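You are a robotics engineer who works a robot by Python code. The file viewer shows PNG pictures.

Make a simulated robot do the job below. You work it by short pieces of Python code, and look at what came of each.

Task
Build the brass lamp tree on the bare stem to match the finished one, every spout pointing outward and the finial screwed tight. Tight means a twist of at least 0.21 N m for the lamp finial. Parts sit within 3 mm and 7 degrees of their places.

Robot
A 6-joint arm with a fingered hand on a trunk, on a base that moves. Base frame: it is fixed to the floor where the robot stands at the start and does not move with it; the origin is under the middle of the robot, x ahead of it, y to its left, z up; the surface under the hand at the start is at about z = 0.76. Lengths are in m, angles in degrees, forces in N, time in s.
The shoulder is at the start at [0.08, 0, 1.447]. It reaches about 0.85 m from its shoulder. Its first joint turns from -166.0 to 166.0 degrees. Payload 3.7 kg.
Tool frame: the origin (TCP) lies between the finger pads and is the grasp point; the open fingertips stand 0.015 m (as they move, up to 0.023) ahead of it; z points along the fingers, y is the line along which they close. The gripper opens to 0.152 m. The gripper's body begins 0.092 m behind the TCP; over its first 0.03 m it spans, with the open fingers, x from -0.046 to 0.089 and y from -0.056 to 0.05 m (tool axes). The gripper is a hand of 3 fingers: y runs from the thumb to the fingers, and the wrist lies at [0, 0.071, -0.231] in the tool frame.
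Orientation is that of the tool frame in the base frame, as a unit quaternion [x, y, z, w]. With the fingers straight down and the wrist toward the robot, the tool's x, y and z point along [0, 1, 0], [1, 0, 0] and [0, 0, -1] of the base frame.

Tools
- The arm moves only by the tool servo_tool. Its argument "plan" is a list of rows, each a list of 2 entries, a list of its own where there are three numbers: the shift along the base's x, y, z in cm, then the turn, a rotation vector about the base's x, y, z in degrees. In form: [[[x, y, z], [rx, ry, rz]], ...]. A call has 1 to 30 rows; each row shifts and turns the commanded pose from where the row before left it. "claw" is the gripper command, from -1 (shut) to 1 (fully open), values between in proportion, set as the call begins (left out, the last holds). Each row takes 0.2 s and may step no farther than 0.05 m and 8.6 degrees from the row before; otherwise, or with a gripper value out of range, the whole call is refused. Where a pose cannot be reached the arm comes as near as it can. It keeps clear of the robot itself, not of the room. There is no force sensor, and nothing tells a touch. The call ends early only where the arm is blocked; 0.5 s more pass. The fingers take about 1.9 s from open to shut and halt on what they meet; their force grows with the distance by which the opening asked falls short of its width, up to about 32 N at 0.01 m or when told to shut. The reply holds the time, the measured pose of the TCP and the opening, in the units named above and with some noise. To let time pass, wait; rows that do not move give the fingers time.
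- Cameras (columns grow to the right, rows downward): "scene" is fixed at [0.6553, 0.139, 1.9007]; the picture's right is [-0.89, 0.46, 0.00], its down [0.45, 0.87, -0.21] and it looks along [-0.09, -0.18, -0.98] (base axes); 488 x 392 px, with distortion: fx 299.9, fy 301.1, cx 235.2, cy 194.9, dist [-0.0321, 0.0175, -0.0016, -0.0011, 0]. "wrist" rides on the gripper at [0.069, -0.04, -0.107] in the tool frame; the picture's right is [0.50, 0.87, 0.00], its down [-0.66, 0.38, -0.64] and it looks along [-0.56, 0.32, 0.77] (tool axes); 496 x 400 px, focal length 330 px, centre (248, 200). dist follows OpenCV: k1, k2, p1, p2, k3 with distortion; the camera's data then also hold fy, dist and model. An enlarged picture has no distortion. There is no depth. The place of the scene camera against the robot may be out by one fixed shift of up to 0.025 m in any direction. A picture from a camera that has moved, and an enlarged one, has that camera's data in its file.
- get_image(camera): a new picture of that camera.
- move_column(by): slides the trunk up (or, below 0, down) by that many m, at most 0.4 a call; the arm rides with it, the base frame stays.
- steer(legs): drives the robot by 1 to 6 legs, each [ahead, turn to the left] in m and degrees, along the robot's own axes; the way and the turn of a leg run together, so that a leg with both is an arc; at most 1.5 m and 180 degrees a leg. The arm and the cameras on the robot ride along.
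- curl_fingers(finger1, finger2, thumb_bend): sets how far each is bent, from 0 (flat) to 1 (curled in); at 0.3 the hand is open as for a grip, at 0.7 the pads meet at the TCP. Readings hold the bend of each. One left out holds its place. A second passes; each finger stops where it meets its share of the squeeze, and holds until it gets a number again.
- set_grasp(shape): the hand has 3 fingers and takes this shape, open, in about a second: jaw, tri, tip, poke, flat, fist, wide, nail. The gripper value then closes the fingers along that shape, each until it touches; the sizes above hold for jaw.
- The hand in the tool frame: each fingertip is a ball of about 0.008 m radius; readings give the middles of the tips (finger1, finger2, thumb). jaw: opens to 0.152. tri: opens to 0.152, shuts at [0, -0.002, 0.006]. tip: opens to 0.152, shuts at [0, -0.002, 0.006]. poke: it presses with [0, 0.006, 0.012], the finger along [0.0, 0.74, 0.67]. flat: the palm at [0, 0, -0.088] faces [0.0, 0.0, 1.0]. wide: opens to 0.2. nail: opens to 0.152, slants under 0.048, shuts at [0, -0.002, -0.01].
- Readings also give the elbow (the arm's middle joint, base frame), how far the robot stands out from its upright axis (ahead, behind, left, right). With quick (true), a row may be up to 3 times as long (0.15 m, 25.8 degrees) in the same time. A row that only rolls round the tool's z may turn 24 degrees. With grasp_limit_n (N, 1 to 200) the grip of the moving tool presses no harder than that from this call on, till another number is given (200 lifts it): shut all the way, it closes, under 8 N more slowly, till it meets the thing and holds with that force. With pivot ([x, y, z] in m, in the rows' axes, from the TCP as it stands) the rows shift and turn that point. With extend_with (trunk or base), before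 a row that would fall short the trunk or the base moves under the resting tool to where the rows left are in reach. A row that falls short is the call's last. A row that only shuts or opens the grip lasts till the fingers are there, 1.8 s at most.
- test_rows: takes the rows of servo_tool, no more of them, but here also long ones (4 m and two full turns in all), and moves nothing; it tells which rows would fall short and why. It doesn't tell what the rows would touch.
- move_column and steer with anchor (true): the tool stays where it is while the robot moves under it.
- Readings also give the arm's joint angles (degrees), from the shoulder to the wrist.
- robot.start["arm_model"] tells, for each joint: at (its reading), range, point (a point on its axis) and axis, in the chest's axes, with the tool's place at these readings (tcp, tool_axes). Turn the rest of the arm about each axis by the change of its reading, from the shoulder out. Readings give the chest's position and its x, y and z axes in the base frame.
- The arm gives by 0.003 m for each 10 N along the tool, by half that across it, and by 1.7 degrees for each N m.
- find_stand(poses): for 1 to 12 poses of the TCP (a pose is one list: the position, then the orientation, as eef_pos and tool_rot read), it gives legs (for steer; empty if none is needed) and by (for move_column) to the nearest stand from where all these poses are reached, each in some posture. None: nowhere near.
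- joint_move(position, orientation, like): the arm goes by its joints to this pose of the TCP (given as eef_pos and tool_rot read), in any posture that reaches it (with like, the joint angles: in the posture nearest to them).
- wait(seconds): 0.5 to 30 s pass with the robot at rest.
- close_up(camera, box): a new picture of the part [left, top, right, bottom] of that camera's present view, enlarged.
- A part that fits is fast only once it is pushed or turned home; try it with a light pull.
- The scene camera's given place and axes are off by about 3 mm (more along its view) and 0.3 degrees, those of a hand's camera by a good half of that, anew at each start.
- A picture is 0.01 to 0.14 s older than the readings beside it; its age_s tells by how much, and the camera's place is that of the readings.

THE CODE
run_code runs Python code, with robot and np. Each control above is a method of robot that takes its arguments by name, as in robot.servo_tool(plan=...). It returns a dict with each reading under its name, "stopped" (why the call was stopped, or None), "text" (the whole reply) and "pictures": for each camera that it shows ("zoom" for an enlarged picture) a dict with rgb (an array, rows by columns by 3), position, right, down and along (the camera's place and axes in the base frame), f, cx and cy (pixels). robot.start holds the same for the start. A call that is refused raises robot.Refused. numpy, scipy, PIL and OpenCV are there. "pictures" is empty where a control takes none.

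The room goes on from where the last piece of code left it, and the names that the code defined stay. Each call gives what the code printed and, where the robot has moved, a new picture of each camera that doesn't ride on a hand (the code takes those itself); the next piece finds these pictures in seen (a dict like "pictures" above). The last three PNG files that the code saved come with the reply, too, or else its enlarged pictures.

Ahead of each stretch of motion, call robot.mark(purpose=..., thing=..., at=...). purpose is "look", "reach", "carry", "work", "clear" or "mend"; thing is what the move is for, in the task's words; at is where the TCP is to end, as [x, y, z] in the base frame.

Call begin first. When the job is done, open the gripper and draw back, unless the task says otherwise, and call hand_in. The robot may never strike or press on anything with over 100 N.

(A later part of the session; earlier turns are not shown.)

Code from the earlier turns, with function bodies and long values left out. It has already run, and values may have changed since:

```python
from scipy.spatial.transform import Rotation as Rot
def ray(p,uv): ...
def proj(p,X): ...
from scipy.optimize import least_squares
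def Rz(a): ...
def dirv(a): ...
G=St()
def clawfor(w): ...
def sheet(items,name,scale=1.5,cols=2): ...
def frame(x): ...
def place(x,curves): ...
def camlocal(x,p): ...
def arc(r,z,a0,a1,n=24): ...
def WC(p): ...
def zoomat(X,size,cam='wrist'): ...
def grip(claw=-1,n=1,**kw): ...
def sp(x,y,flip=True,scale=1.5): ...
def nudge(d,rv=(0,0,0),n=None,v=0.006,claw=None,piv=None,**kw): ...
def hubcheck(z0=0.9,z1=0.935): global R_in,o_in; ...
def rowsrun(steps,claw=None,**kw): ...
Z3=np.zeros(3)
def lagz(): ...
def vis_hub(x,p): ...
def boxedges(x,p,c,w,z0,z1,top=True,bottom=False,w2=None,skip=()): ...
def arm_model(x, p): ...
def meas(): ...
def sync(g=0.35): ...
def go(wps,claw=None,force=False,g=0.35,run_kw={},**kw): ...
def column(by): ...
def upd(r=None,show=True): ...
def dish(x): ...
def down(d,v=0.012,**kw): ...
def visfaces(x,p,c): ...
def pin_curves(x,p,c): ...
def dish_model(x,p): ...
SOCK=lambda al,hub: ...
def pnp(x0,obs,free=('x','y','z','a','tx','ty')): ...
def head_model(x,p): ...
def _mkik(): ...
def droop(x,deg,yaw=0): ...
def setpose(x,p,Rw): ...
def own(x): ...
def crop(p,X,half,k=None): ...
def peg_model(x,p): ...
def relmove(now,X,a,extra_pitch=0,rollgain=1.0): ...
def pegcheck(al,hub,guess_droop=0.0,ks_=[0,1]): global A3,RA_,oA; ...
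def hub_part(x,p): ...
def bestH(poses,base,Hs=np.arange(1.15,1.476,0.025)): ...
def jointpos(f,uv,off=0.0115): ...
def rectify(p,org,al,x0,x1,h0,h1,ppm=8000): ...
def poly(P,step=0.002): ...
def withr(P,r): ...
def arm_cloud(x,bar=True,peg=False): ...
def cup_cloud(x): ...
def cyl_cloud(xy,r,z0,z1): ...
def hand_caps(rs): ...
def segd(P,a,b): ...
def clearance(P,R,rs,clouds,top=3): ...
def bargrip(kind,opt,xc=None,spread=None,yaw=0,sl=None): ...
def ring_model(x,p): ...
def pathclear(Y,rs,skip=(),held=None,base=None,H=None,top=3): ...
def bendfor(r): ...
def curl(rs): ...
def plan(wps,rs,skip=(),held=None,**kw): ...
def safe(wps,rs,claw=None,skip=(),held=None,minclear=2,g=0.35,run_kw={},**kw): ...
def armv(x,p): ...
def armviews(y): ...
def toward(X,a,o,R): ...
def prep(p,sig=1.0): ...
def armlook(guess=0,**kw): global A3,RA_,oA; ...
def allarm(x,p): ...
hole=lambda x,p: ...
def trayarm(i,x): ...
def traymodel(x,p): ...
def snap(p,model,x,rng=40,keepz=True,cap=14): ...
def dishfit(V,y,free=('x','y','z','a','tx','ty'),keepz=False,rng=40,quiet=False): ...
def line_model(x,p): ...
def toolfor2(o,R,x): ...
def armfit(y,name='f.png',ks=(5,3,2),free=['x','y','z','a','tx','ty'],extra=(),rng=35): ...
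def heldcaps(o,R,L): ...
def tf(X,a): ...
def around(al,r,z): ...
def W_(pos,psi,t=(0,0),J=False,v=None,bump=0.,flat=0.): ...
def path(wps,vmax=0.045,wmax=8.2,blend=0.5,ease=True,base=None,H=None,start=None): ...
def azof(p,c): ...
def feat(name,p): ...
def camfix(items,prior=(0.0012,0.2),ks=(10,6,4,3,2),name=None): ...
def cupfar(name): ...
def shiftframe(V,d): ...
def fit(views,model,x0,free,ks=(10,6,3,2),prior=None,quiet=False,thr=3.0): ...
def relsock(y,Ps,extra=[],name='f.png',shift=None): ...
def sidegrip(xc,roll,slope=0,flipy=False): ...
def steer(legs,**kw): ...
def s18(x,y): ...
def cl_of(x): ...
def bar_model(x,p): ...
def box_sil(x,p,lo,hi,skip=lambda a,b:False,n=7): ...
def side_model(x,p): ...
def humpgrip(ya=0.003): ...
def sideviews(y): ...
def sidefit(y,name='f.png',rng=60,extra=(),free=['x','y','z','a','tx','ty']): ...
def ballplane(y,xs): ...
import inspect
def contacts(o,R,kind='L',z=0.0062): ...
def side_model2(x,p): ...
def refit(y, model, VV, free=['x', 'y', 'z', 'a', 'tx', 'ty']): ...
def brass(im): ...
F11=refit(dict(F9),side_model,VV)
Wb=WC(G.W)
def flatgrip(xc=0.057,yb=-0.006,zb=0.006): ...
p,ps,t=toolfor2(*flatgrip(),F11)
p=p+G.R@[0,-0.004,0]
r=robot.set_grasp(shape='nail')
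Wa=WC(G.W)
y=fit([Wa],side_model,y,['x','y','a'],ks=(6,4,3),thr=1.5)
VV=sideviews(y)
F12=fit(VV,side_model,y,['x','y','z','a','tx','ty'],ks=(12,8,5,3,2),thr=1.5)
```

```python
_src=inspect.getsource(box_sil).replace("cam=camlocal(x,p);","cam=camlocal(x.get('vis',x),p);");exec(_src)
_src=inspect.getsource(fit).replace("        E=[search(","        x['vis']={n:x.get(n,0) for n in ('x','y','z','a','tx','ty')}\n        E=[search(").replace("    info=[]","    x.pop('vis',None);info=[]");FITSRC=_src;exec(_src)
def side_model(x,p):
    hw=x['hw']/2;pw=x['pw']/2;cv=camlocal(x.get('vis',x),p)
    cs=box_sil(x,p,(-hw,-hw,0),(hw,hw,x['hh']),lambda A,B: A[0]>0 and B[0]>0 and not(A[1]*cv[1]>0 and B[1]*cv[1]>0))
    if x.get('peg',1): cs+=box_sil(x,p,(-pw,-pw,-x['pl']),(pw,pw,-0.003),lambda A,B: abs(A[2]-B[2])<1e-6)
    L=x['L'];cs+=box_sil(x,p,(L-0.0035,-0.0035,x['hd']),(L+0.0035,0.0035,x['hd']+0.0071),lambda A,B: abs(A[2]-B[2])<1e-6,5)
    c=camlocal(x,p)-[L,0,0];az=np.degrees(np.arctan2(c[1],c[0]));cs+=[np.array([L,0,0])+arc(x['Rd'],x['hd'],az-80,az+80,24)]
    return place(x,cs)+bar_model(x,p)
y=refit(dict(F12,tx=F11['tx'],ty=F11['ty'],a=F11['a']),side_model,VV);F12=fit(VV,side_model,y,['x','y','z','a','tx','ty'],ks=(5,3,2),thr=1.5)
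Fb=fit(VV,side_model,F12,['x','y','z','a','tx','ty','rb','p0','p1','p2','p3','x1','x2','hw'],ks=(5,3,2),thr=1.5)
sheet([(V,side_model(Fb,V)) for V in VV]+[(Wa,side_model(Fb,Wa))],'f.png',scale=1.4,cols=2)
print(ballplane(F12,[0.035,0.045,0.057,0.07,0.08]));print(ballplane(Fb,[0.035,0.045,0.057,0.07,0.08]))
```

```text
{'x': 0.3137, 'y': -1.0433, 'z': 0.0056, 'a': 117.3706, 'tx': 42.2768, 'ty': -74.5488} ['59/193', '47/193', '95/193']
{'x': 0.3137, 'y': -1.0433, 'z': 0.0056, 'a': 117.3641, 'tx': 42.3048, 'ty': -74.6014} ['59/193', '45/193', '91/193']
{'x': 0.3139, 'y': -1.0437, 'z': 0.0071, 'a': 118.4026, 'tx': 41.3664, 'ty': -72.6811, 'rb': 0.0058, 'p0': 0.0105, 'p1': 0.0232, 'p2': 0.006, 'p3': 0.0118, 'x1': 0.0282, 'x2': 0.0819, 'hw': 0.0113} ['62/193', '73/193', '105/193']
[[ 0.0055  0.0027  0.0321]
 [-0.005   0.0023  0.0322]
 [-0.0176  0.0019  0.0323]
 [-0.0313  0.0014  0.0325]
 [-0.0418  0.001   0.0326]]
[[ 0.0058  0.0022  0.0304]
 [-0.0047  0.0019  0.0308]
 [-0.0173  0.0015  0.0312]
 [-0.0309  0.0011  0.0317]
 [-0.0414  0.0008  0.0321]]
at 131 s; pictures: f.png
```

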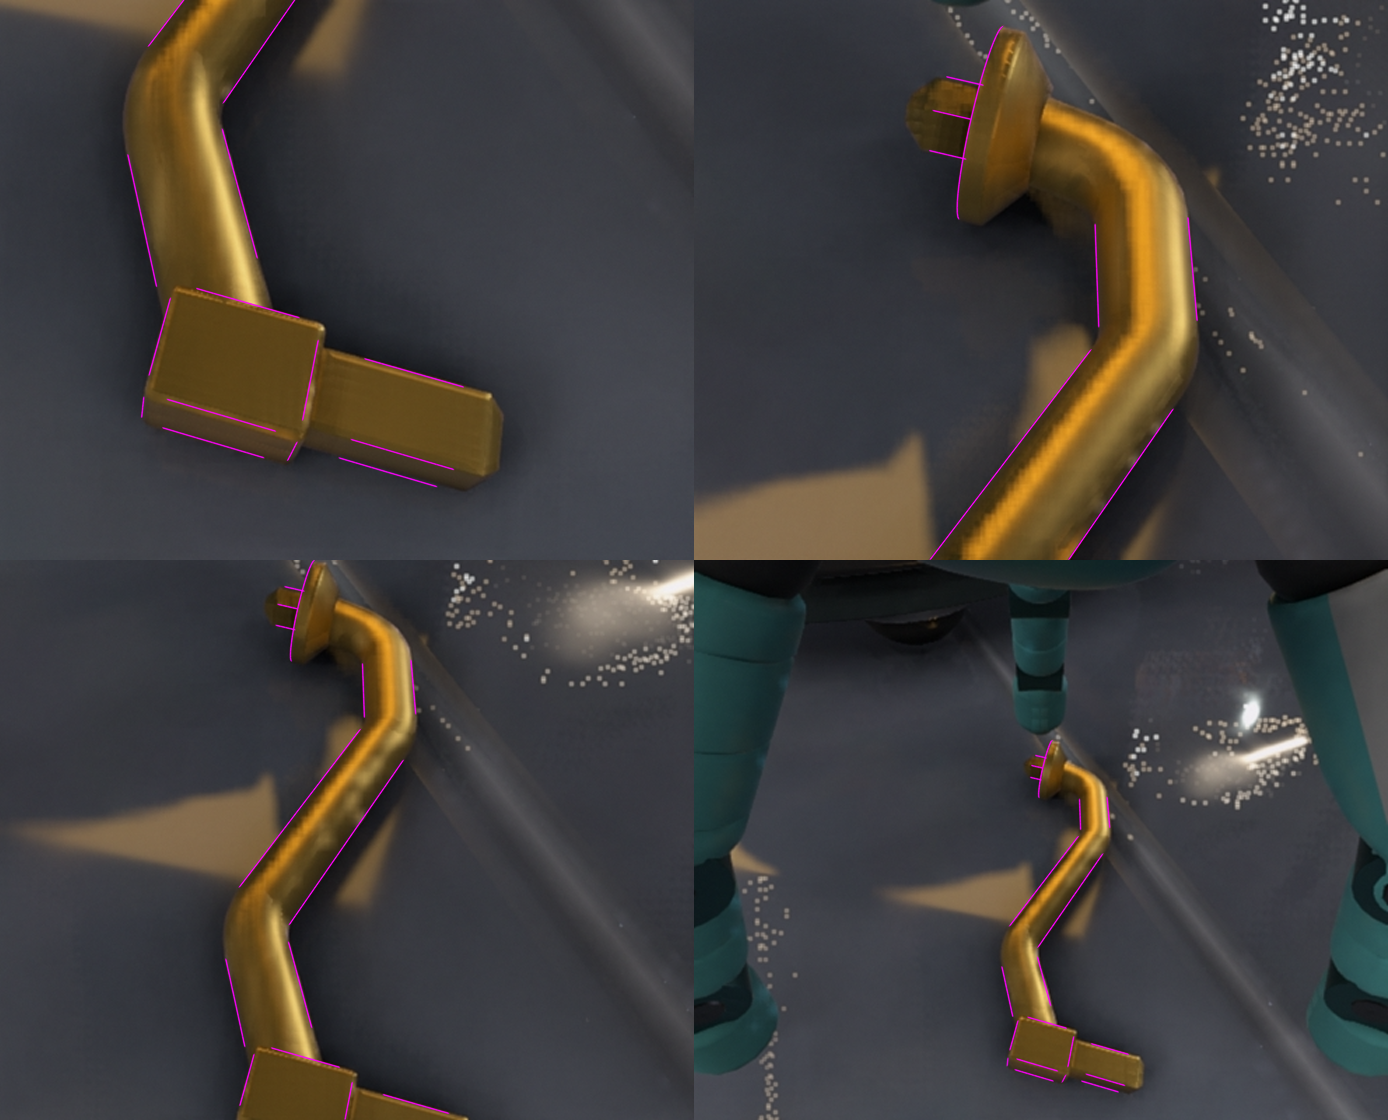

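```python
d=G.R@[-0.0176,0.0075,0];d[2]=-0.006
r=rowsrun([(d/6,[0,0,-0.3])]*6+[(Z3,Z3)]*2,claw=clawfor(0.034));print(r['fingertips'],r['bend'],r['shape'])
Wa=WC(G.W)
VV=sideviews(F12);F13=refit(dict(F12),side_model,VV)
print(ballplane(F13,[0.035,0.045,0.057,0.07,0.08]))
Z=zoomat(G.P+G.R@[0,-0.003,-0.002],0.085)
sheet([(Wa,side_model(F13,Wa)),Z],'a.png',scale=1.7)
```

```text
t=133.0 P=[ 0.27   -1.0012  0.0385] psi=-168.2 tilt=[1.9 3.2] w=0.0642 H=0.669 q=[-34, 9, 0, 74, 28, -56, 133]
  cmd [   0.2699   -1.0006    0.0338 -168.4479    0.8896    2.4136] lag mm [ 0.8 -0.9  3.6]
[[0.023, 0.0126, -0.0102], [-0.0501, 0.029, 0.0062], [0.0005, -0.0308, -0.0073]] [0.65, 0.44, 0.44] nail
{'x': 0.3107, 'y': -1.0389, 'z': -0.0068, 'a': 115.0608, 'tx': 47.8659, 'ty': -78.1593} ['23/200', '4/200', '7/200']
[[ 0.0216 -0.0021  0.041 ]
 [ 0.0112 -0.0017  0.0403]
 [-0.0014 -0.0013  0.0394]
 [-0.015  -0.0008  0.0385]
 [-0.0255 -0.0004  0.0377]]
at 134 s; pictures: scene, a.png
```

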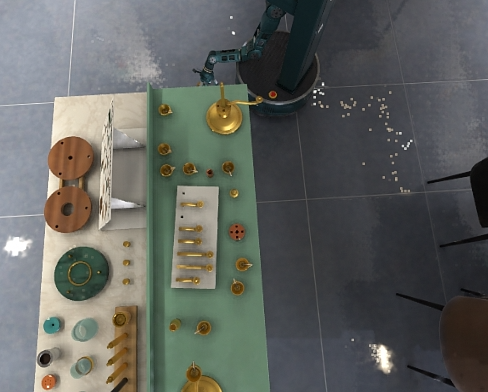

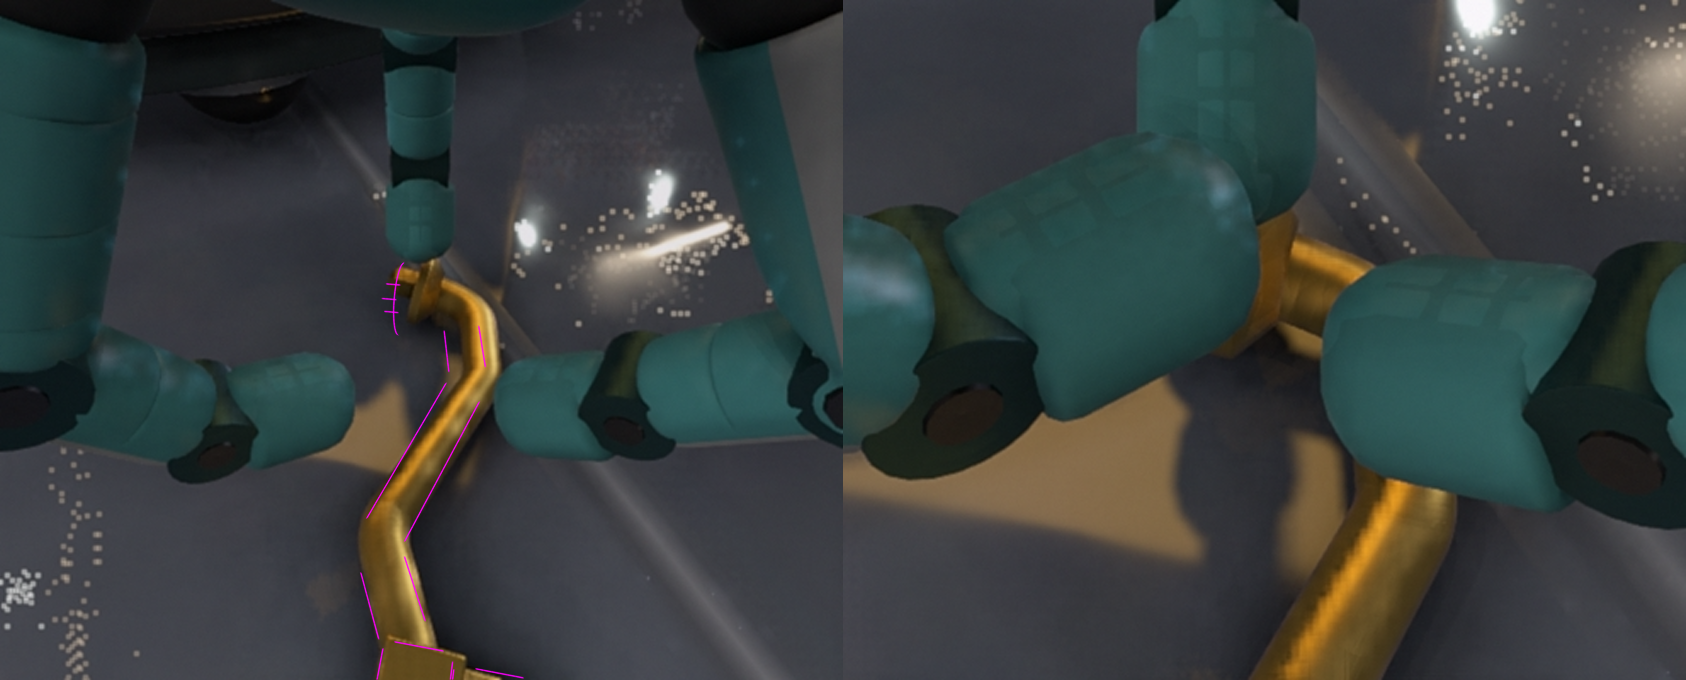

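```python
r=robot.wait(seconds=0.5);upd(r);print(r['fingertips'],r['bend'],r['shape'],'lag',((G.P+np.array(r['eef_pos']))/2*1e3-G.cmd[:3]*1e3).round(1))
Wa=WC(G.W)
y=snap(Wa,side_model,dict(F12),keepz=True,rng=30);y=fit([Wa],side_model,y,['x','y','a'],ks=(6,4,3),thr=1.5)
VV=sideviews(y);F13=fit(VV,side_model,y,['x','y','a'],ks=(12,8,5,3,2),thr=1.5)
print(ballplane(F13,[0.035,0.045,0.057,0.07,0.08]))
sheet([(Wa,side_model(F13,Wa)),(VV[2],side_model(F13,VV[2]))],'a.png',scale=1.7)
```

```text
t=134.3 P=[ 0.2715 -1.0017  0.0344] psi=-168.2 tilt=[0.9 2.5] w=0.0411 H=0.669 q=[-34, 8, 0, 74, 28, -55, 132]
[[0.0199, 0.011, -0.0118], [-0.0196, 0.0122, -0.0087], [0.0001, -0.0234, -0.0099]] [0.68, 0.68, 0.52] nail lag [ 1.5 -1.8  0.8]
{'x': 0.3259, 'y': -1.0496, 'a': 117.8063} ['26/193']
{'x': 0.3253, 'y': -1.0483, 'a': 118.6727} ['10/193', '8/193', '24/193']
[[ 0.0304 -0.013   0.0255]
 [ 0.0199 -0.0131  0.0258]
 [ 0.0073 -0.0132  0.0262]
 [-0.0063 -0.0133  0.0266]
 [-0.0168 -0.0133  0.0269]]
at 134 s; pictures: scene, a.png
```

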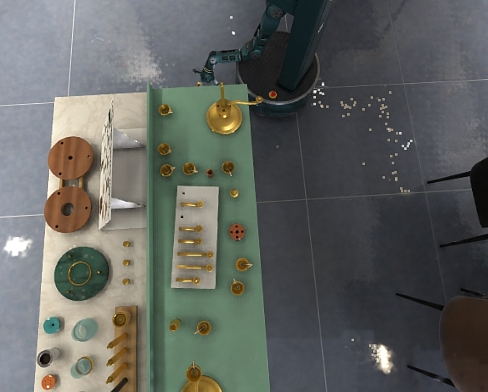

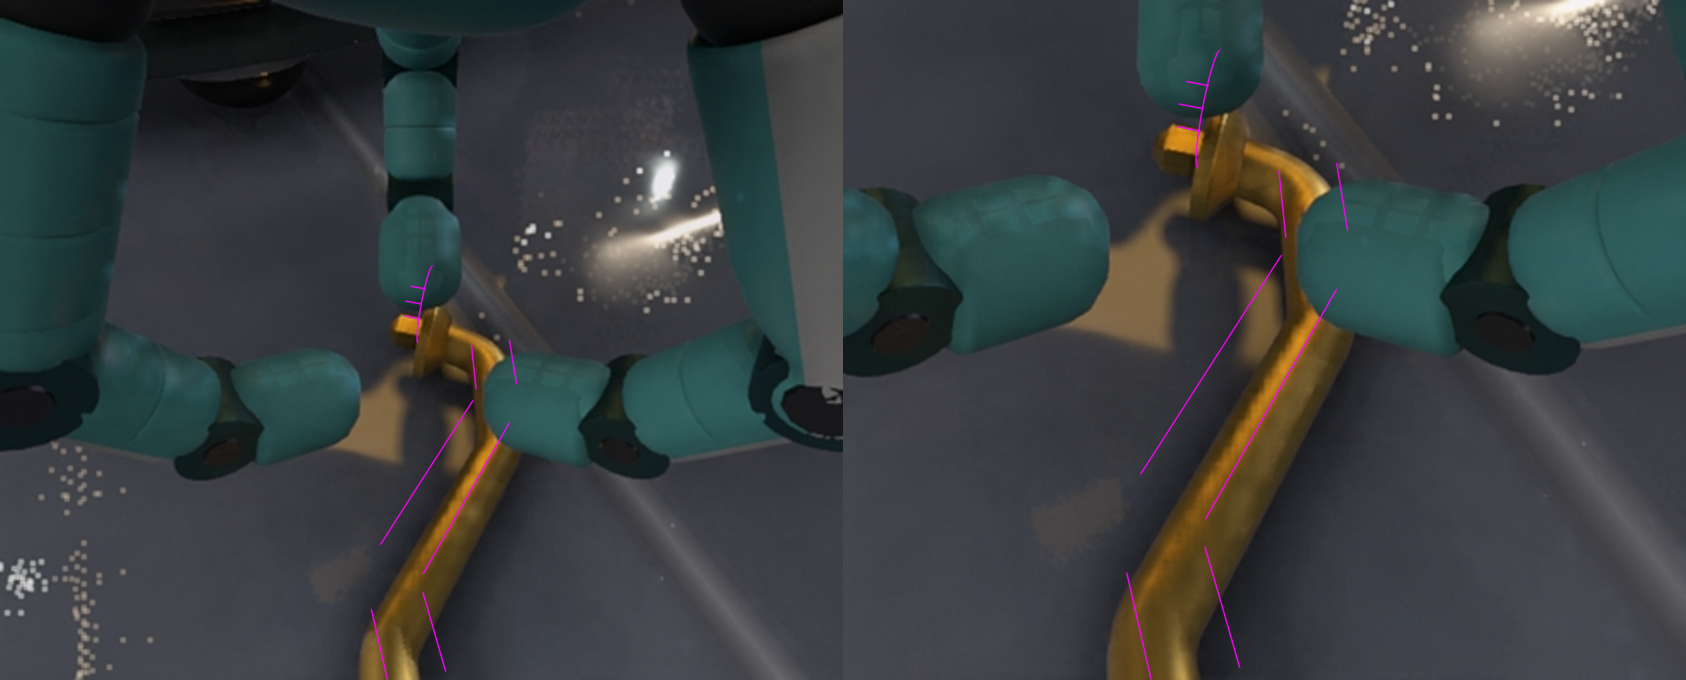

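```python
def withframe(y,o,Rw):
    z=Rw[:,2];ax=np.cross([0,0,1.],z);n=np.linalg.norm(ax);rv=ax/max(n,1e-12)*np.arctan2(n,z[2]);Rv=Rot.from_rotvec(-rv).as_matrix()@Rw
    return dict(y,x=o[0],y=o[1],z=o[2],tx=np.degrees(rv[0]),ty=np.degrees(rv[1]),a=np.degrees(np.arctan2(Rv[1,0],Rv[0,0])))
RF0=frame(F12)[1];print(RF0.round(3))
fl=lambda x: withframe(F12,np.array([x['x'],x['y'],x['z']]),Rz(x['a'])@RF0)
def floor_model(x,p):
    y=fl(x)
    if 'vis' in x: y['vis']=fl(x['vis'])
    return side_model(y,p)
obs=[([0.1142,0,0.034],sp(418,338,True,1.7)),([0.1142,0,0.0444],sp(393,326,True,1.7)),([0.0284,0,0.0237],sp(392,650,True,1.7))]
def res(v): 
    o,R=frame(fl(dict(x=v[0],y=v[1],z=F12['z'],a=v[2])));return np.concatenate([proj(Wa,o+R@X)[0]-q for X,q in obs])
s=least_squares(res,[F12['x'],F12['y'],0],x_scale=[1e-3,1e-3,1]);print(s.x,s.fun.round(1))
xf=dict(x=s.x[0],y=s.x[1],z=F12['z'],a=s.x[2]);VV=sideviews(fl(xf))
xf=fit([Wa]+VV[1:],floor_model,xf,['x','y','a'],ks=(10,6,4,3),thr=1.5);F13=fl(xf)
print(ballplane(F13,[0.0284,0.035,0.045,0.057,0.07,0.08]))
sheet([(Wa,side_model(F13,Wa)),(VV[2],side_model(F13,VV[2]))],'a.png',scale=1.7)
```

```text
[[-0.49  -0.083 -0.867]
 [ 0.871 -0.003 -0.492]
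 [ 0.038 -0.997  0.074]]
[ 0.3365 -1.0585  1.2872] [-2.5  2.8  2.3 -0.8  0.2 -0.9]
{'x': 0.3356, 'y': -1.0607, 'a': 0.2452} ['52/186', '23/186', '61/186']
[[ 0.0518 -0.0204  0.024 ]
 [ 0.0448 -0.0204  0.024 ]
 [ 0.0343 -0.0205  0.0241]
 [ 0.0217 -0.0205  0.0243]
 [ 0.008  -0.0205  0.0244]
 [-0.0025 -0.0206  0.0245]]
at 134 s; pictures: a.png
```

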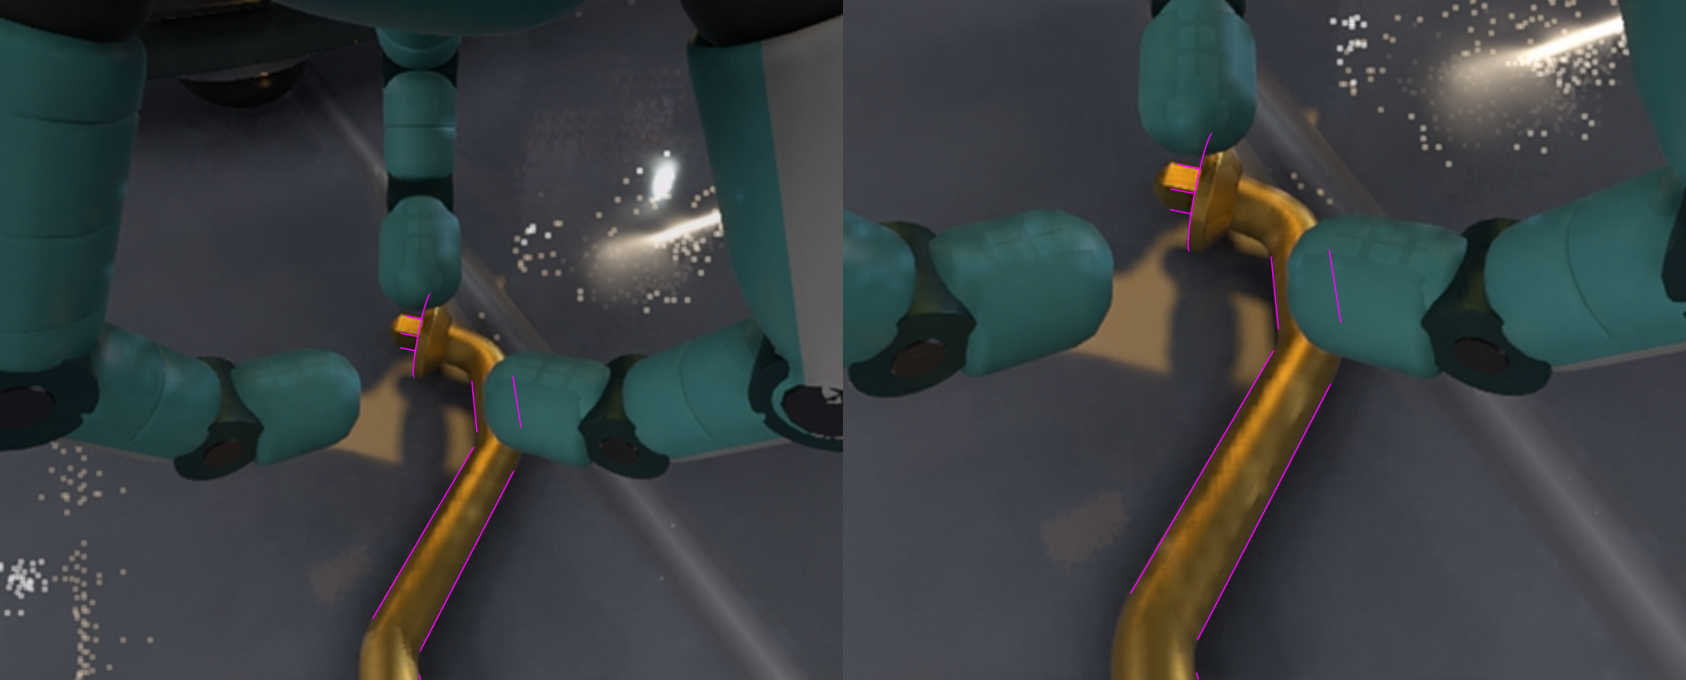

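```python
def jointpos(Wp,P,R,uv_,az,off):
    o,r=ray(Wp,uv_);o=R.T@(o-P);r=R.T@r;e=np.r_[dirv(az),0];n=np.r_[dirv(az+90),0];n*=np.sign(n@o)
    X=o+r*(off-n@o)/(n@r);return round(X@e,4),round(X[2],4)
for nm,q,az,off in (('f1 dip',(218,452),30,0.009),('f1 pip',(20,403),30,0.011),('f1 tipend',(360,395),30,0.0),('f1 knuckle low',(200,480),30,0.009),('f1 back',(262,464),30,0.004),('th dip',(617,452),270,0.009),('th pip',(818,410),270,0.011),('th tipend',(485,400),270,0),('th knuckle',(640,479),270,0.009),('th back',(580,467),270,0.004)):
    print(nm,jointpos(Wa,G.P,G.R,sp(*q,True,1.7),az,off))
for nm,X in zip('f1 f2 th'.split(),G.last['fingertips']):
    q=proj(Wa,G.P+G.R@X)[0];print(nm,(np.array([496,400])-q)*1.7, 'px per mm',1.7*330/np.dot(G.P+G.R@X-Wa['position'],Wa['along'])/1e3)
balls=[G.P+G.R@np.array(X) for X in G.last['fingertips']]
def ballsil(c,r,p):
    v=c-p['position'];v/=np.linalg.norm(v);a=np.cross(v,[0,0,1.]);a/=np.linalg.norm(a);b=np.cross(v,a);t=np.linspace(0,2*np.pi,40)[:,None];return c+r*(np.cos(t)*a+np.sin(t)*b)
Z=zoomat(G.P+G.R@[0,-0.003,-0.01],0.1)
sheet([(Wa,[ballsil(c,0.008,Wa) for c in balls]),(Z,[ballsil(c,0.008,Z) for c in balls])],'a.png',scale=1.7)
```

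```text
f1 dip (np.float64(0.047), np.float64(-0.0185))
f1 pip (np.float64(0.0636), np.float64(-0.0492))
f1 tipend (np.float64(0.0164), np.float64(-0.0023))
f1 knuckle low (np.float64(0.052), np.float64(-0.0126))
f1 back (np.float64(0.0413), np.float64(-0.0001))
th dip (np.float64(0.0451), np.float64(-0.0168))
th pip (np.float64(0.0631), np.float64(-0.0473))
th tipend (np.float64(0.0162), np.float64(-0.0001))
th knuckle (np.float64(0.0507), np.float64(-0.0119))
th back (np.float64(0.0406), np.float64(0.0018))
f1 [331.2088 384.5112] px per mm 4.824437640183192
f2 [421.7228 278.5569] px per mm 3.979226302086238
th [521.5093 390.0614] px per mm 4.7698450801491
at 134 s; pictures: a.png
```

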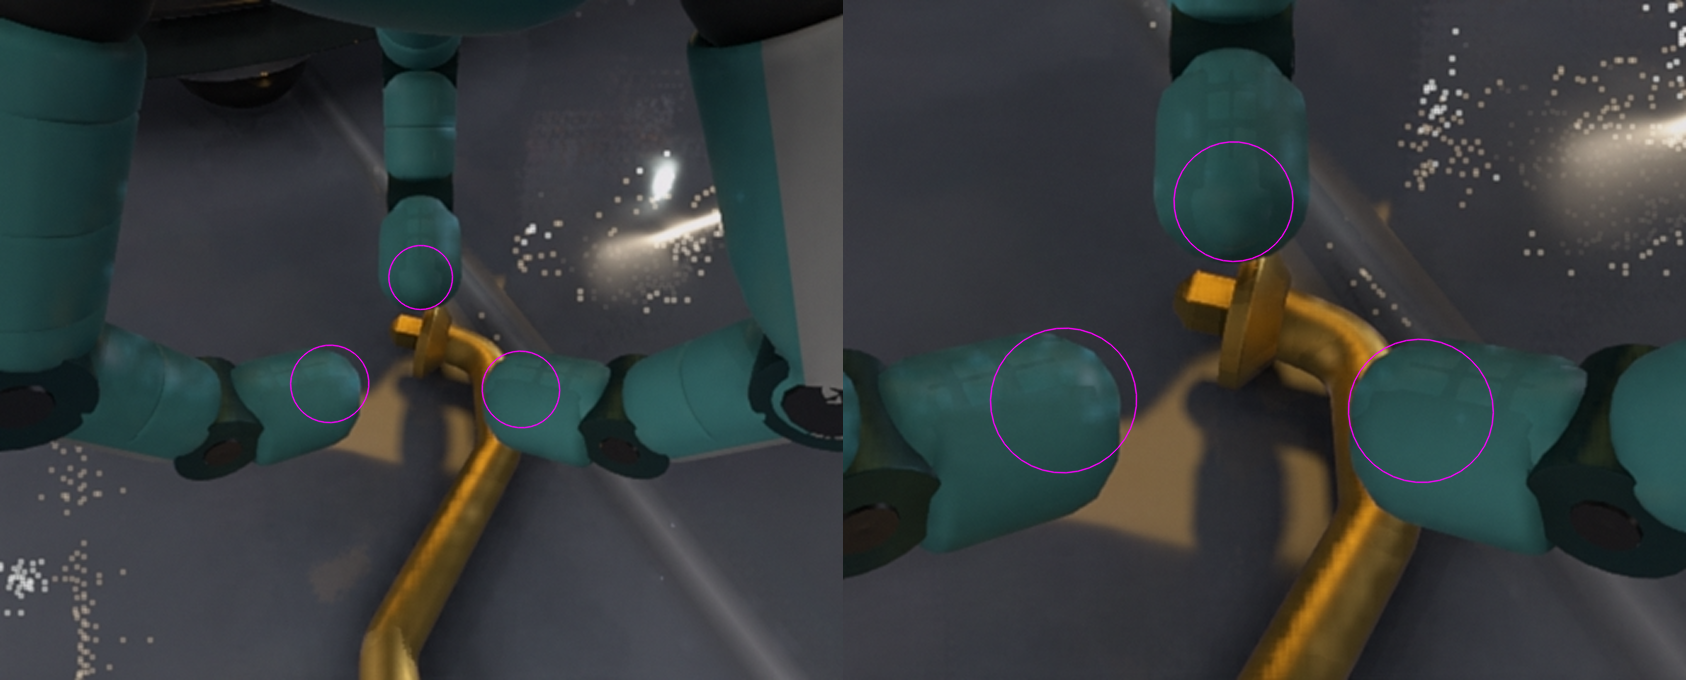

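```python
d=G.R@[0.0333,-0.0155,0];d[2]=0
rv=np.r_[-G.cmd[4:]*0.8,0]
r=rowsrun([(d*0.4,rv*0.5),(d*0.45+[0,0,-0.002],rv*0.5),(d*0.15+[0,0,-0.006],Z3),([0,0,-0.006],Z3)]);print(r['fingertips'])
Wa=WC(G.W);VV=sideviews(fl(xf));xf=fit([Wa]+VV,floor_model,xf,['x','y','a'],ks=(12,8,5,3),thr=1.5);F13=fl(xf)
print(ballplane(F13,[0.0284,0.035,0.046,0.057,0.07,0.08]))
sheet([(Wa,side_model(F13,Wa)),(VV[2],side_model(F13,VV[2]))],'a.png',scale=1.7)
```

```text
t=135.5 P=[ 0.2925 -1.033   0.0206] psi=-168.1 tilt=[0.2 0.6] w=0.0322 H=0.669 q=[-31, 14, 0, 62, 33, -50, 124]
  cmd [   0.2919   -1.03      0.0198 -168.4479    0.1779    0.4827] lag mm [ 0.9 -3.4  0.7]
[[0.0226, 0.0117, -0.0099], [-0.0216, 0.0132, -0.0085], [0.0001, -0.0257, -0.0101]]
{'x': 0.335, 'y': -1.0622, 'a': 0.1256} ['94/193', '63/193', '25/193', '61/193']
[[ 0.0175 -0.0045  0.012 ]
 [ 0.0106 -0.0046  0.012 ]
 [-0.001  -0.0047  0.0119]
 [-0.0126 -0.0047  0.0118]
 [-0.0262 -0.0048  0.0117]
 [-0.0367 -0.0049  0.0116]]
at 136 s; pictures: scene, a.png
```

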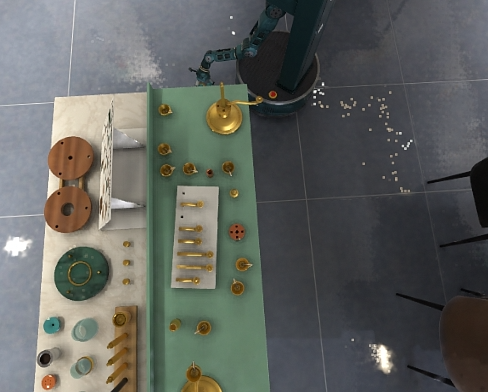

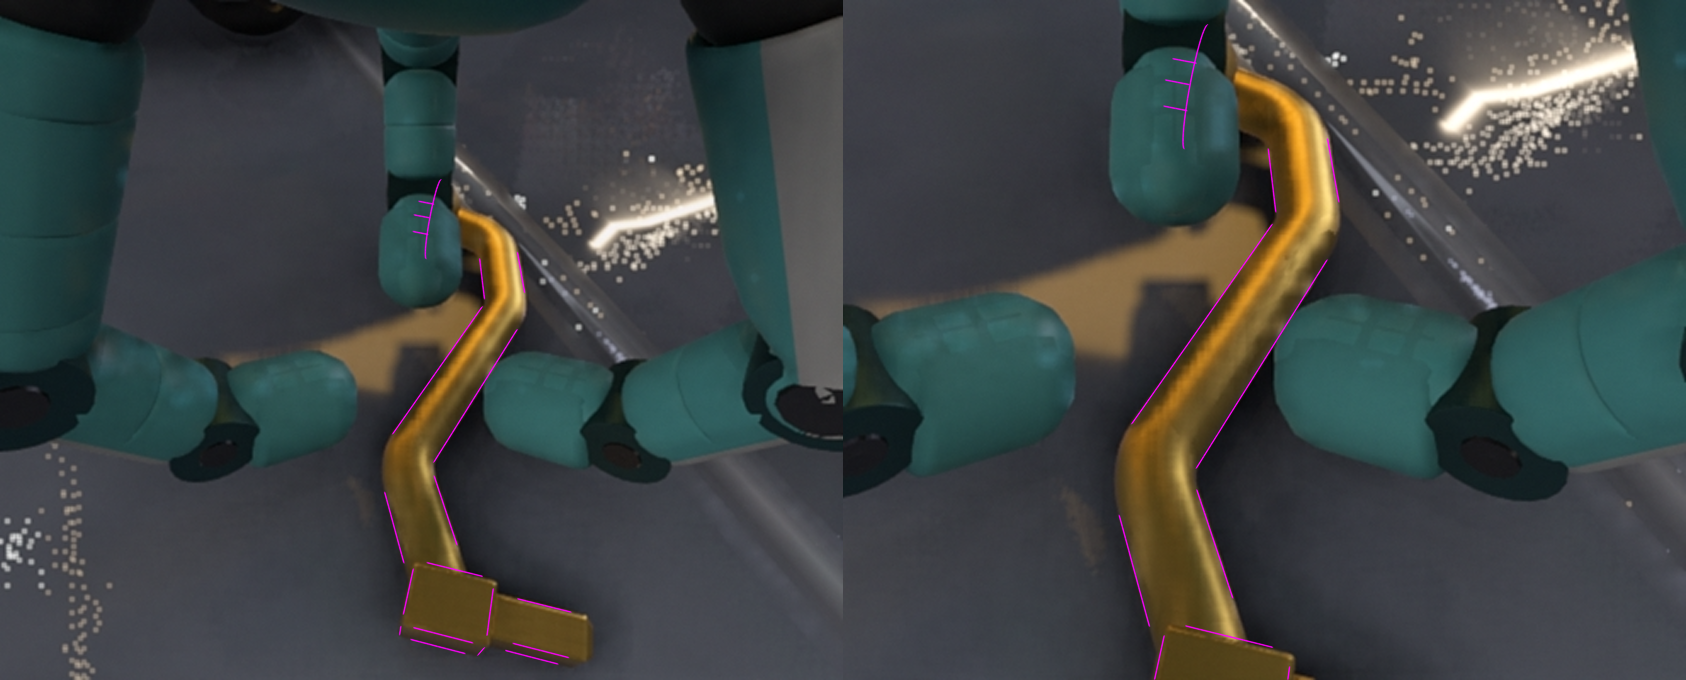

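```python
d=G.R@[0.0005,0.0005,0];d[2]=0.003-G.cmd[2]
r=down(d,v=0.006);print(r['fingertips'],r['bend'])
Wa=WC(G.W);VV=sideviews(fl(xf));xf=fit([Wa]+VV,floor_model,xf,['x','y','a'],ks=(12,8,5,3),thr=1.5);F13=fl(xf)
print(ballplane(F13,[0.0284,0.035,0.046,0.057,0.07,0.08]))
sheet([(Wa,side_model(F13,Wa)),VV[2]],'a.png',scale=1.7)
```

```text
t=136.6 P=[ 0.2944 -1.033   0.0034] psi=-168.2 tilt=[0.2 0.7] w=0.0322 H=0.669 q=[-32, 16, 0, 55, 36, -45, 120]
  cmd [   0.2915   -1.0306    0.003  -168.4479    0.1779    0.4827] lag mm [ 2.7 -2.6  0. ]
[[0.0226, 0.0117, -0.0099], [-0.0216, 0.0132, -0.0085], [0.0001, -0.0257, -0.0101]] [0.67, 0.66, 0.53]
{'x': 0.3351, 'y': -1.0628, 'a': -0.0956} ['104/193', '53/193', '26/193', '71/193']
[[ 0.0176 -0.0026 -0.0052]
 [ 0.0106 -0.0026 -0.0052]
 [-0.0009 -0.0027 -0.0053]
 [-0.0125 -0.0028 -0.0054]
 [-0.0262 -0.0029 -0.0055]
 [-0.0367 -0.003  -0.0056]]
at 137 s; pictures: scene, a.png
```

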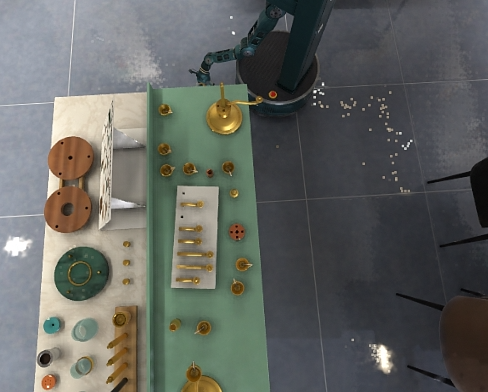

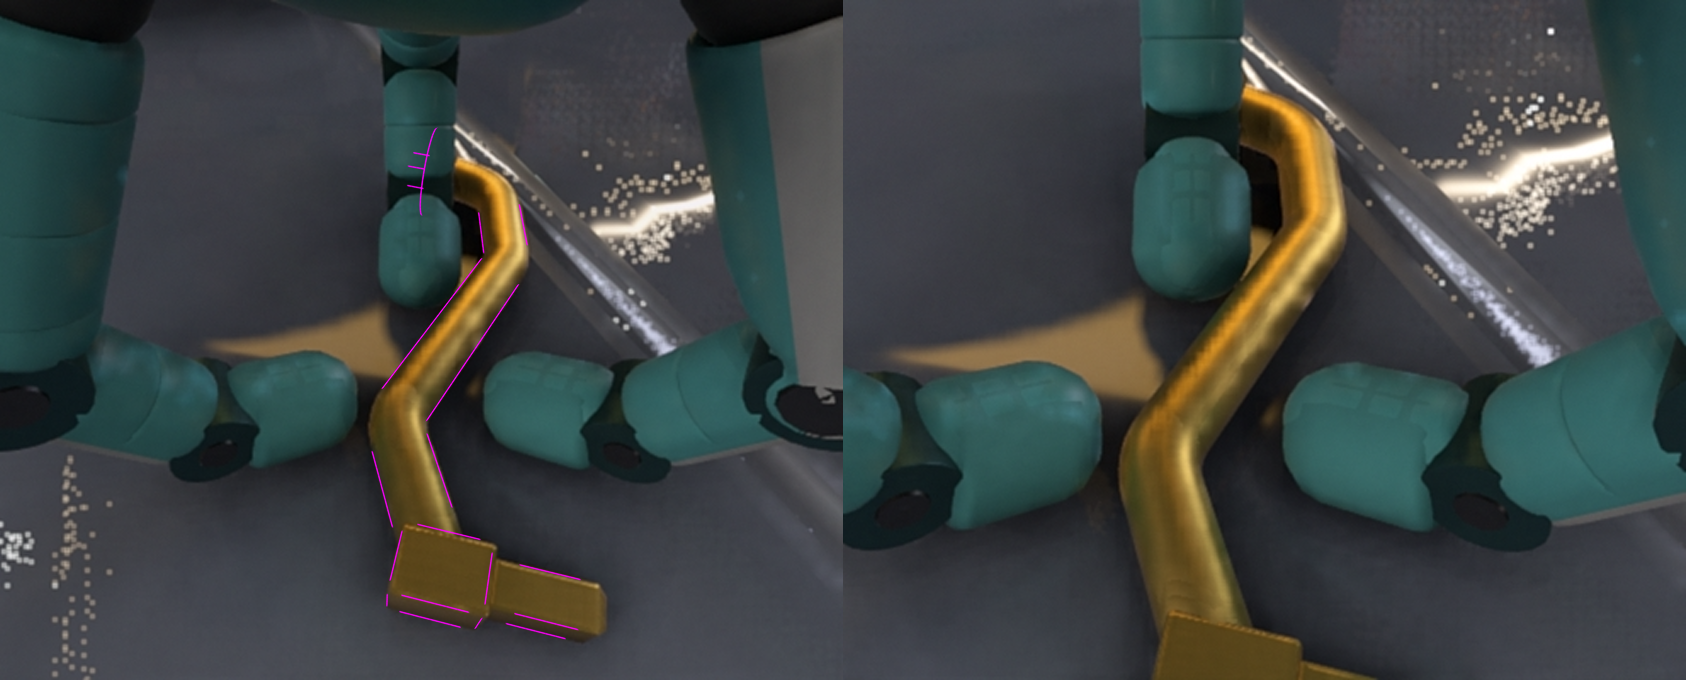

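```python
d=G.R@[0,0.0015,0];d[2]=-0.005
r=down(d,v=0.004);print(r['fingertips'],r['bend'])
Wa=WC(G.W);VV=sideviews(fl(xf));xf=fit([Wa]+VV,floor_model,xf,['x','y','a'],ks=(12,8,5,3),thr=1.5);F13=fl(xf)
print(ballplane(F13,[0.0284,0.035,0.046,0.057,0.07,0.08]))
sheet([(Wa,side_model(F13,Wa)),VV[2]],'a.png',scale=1.7)
```

```text
t=137.2 P=[ 0.2927 -1.0322  0.0002] psi=-168.1 tilt=[0.3 0.7] w=0.0322 H=0.669 q=[-31, 16, 0, 54, 36, -45, 119]
  cmd [   0.29     -1.0309   -0.002  -168.4479    0.1779    0.4827] lag mm [ 2.9 -1.6  1.9]
[[0.0226, 0.0117, -0.0099], [-0.0206, 0.0117, -0.0102], [0.0001, -0.0257, -0.0101]] [0.67, 0.67, 0.53]
{'x': 0.3339, 'y': -1.0611, 'a': -0.0724} ['111/193', '58/193', '35/193', '78/193']
[[ 0.0168 -0.0032 -0.0084]
 [ 0.0099 -0.0033 -0.0085]
 [-0.0017 -0.0034 -0.0086]
 [-0.0132 -0.0035 -0.0086]
 [-0.0269 -0.0036 -0.0087]
 [-0.0374 -0.0037 -0.0088]]
at 137 s; pictures: scene, a.png
```

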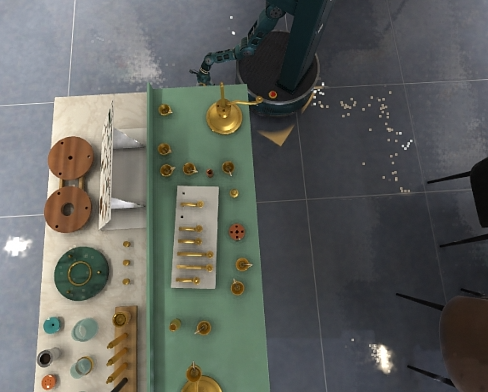

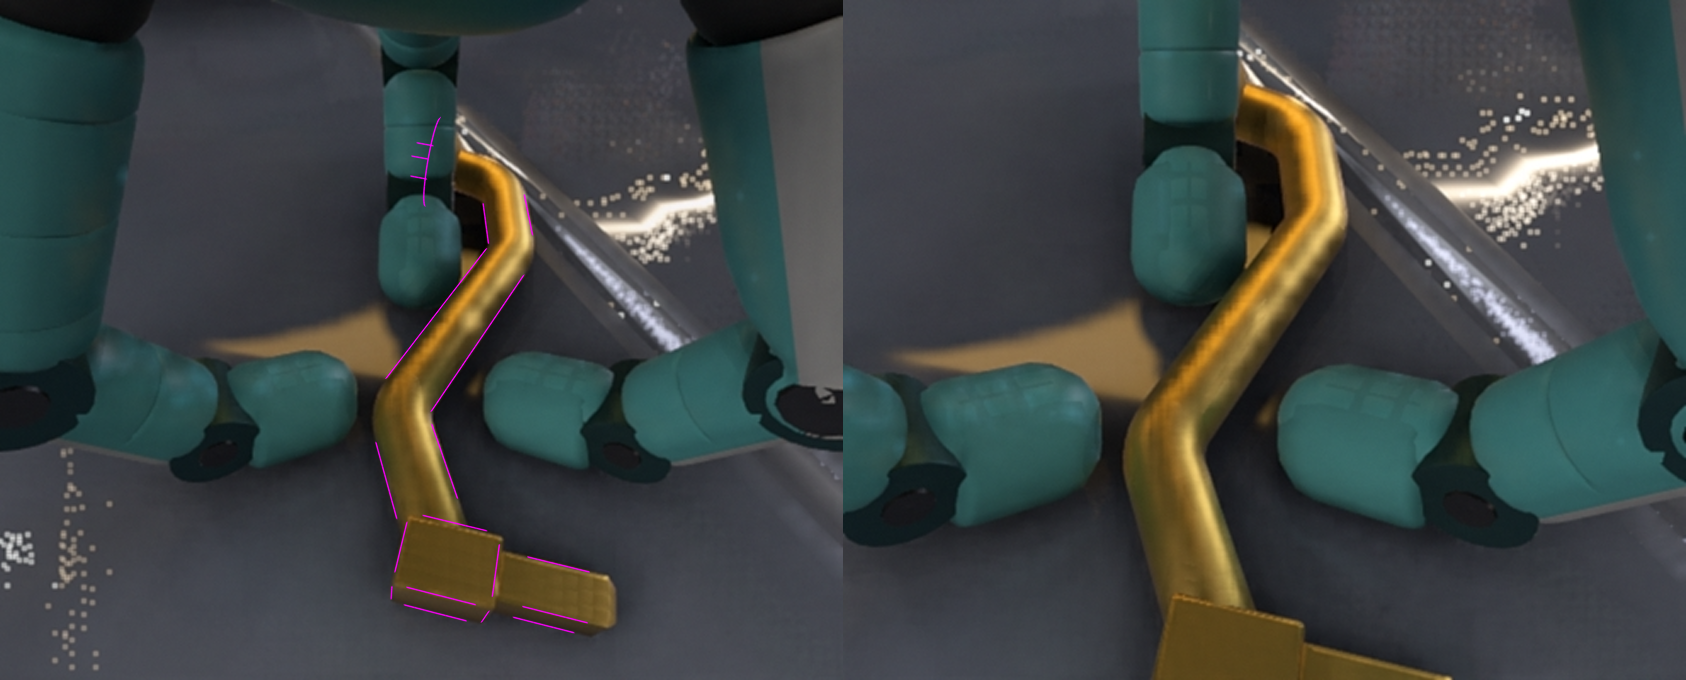

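```python
r=grip(-1,grasp_limit_n=7);print('lag',((G.P+np.array(r['eef_pos']))/2*1e3-G.cmd[:3]*1e3).round(1))
Wa=WC(G.W);VV=sideviews(fl(xf));xf=fit([Wa]+VV,floor_model,xf,['x','y','a'],ks=(12,8,5,3),thr=1.5);F13=fl(xf)
print(ballplane(F13,[0.0284,0.035,0.046,0.057,0.07,0.08]))
sheet([(Wa,side_model(F13,Wa)),VV[2]],'a.png',scale=1.7)
```

```text
t=138.4 P=[ 0.2925 -1.0326 -0.0012] psi=-168.2 tilt=[0.2 0.6] w=0.016 H=0.669 q=[-31, 16, 0, 54, 36, -45, 119]
tips [[0.013, 0.0065, -0.0104], [-0.0113, 0.0073, -0.0092], [0.0001, -0.02, -0.0094]] bend [0.72, 0.73, 0.56]
lag [ 2.3 -1.8  0.8]
{'x': 0.3361, 'y': -1.0623, 'a': -0.2369} ['86/193', '45/193', '14/193', '47/193']
[[ 0.0179 -0.0056 -0.0098]
 [ 0.011  -0.0056 -0.0098]
 [-0.0006 -0.0058 -0.0099]
 [-0.0121 -0.0059 -0.01  ]
 [-0.0258 -0.006  -0.0101]
 [-0.0363 -0.0062 -0.0102]]
at 138 s; pictures: scene, a.png
```

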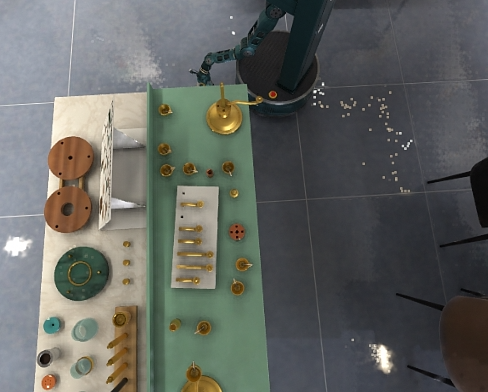

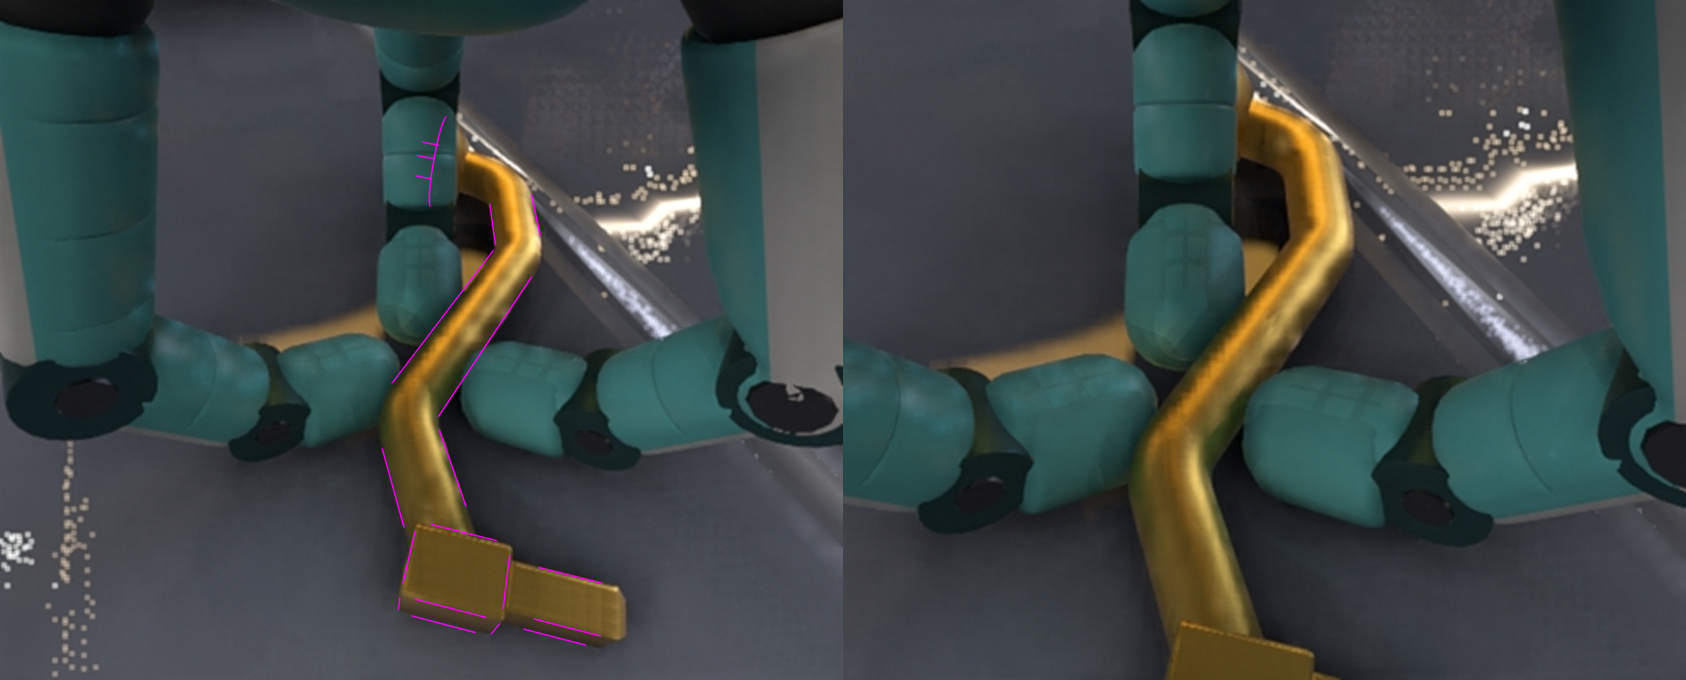

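```python
r=rowsrun([([0,0,0.008],Z3)]*3);print(r['fingertips'],r['bend'])
Wb=WC(G.W)
def cmpb(Wa,Wb): return dict(Wb,rgb=(np.stack([brass(Wa['rgb']),brass(Wb['rgb']),brass(Wb['rgb'])],-1)*255).astype(np.uint8))
sheet([Wb,cmpb(Wa,Wb)],'a.png',scale=1.7)
```

```text
t=139.5 P=[ 0.2928 -1.0329  0.0235] psi=-168.1 tilt=[0.2 0.6] w=0.0066 H=0.669 q=[-32, 14, 0, 63, 33, -50, 125]
  cmd [   0.29     -1.0309    0.022  -168.4479    0.1779    0.4827] lag mm [ 3.1 -1.3  1.2]
[[0.0102, 0.0057, -0.0101], [-0.0034, 0.0021, -0.0111], [-0.0009, -0.0145, -0.0101]] [0.74, 0.76, 0.59]
at 140 s; pictures: scene, a.png
```

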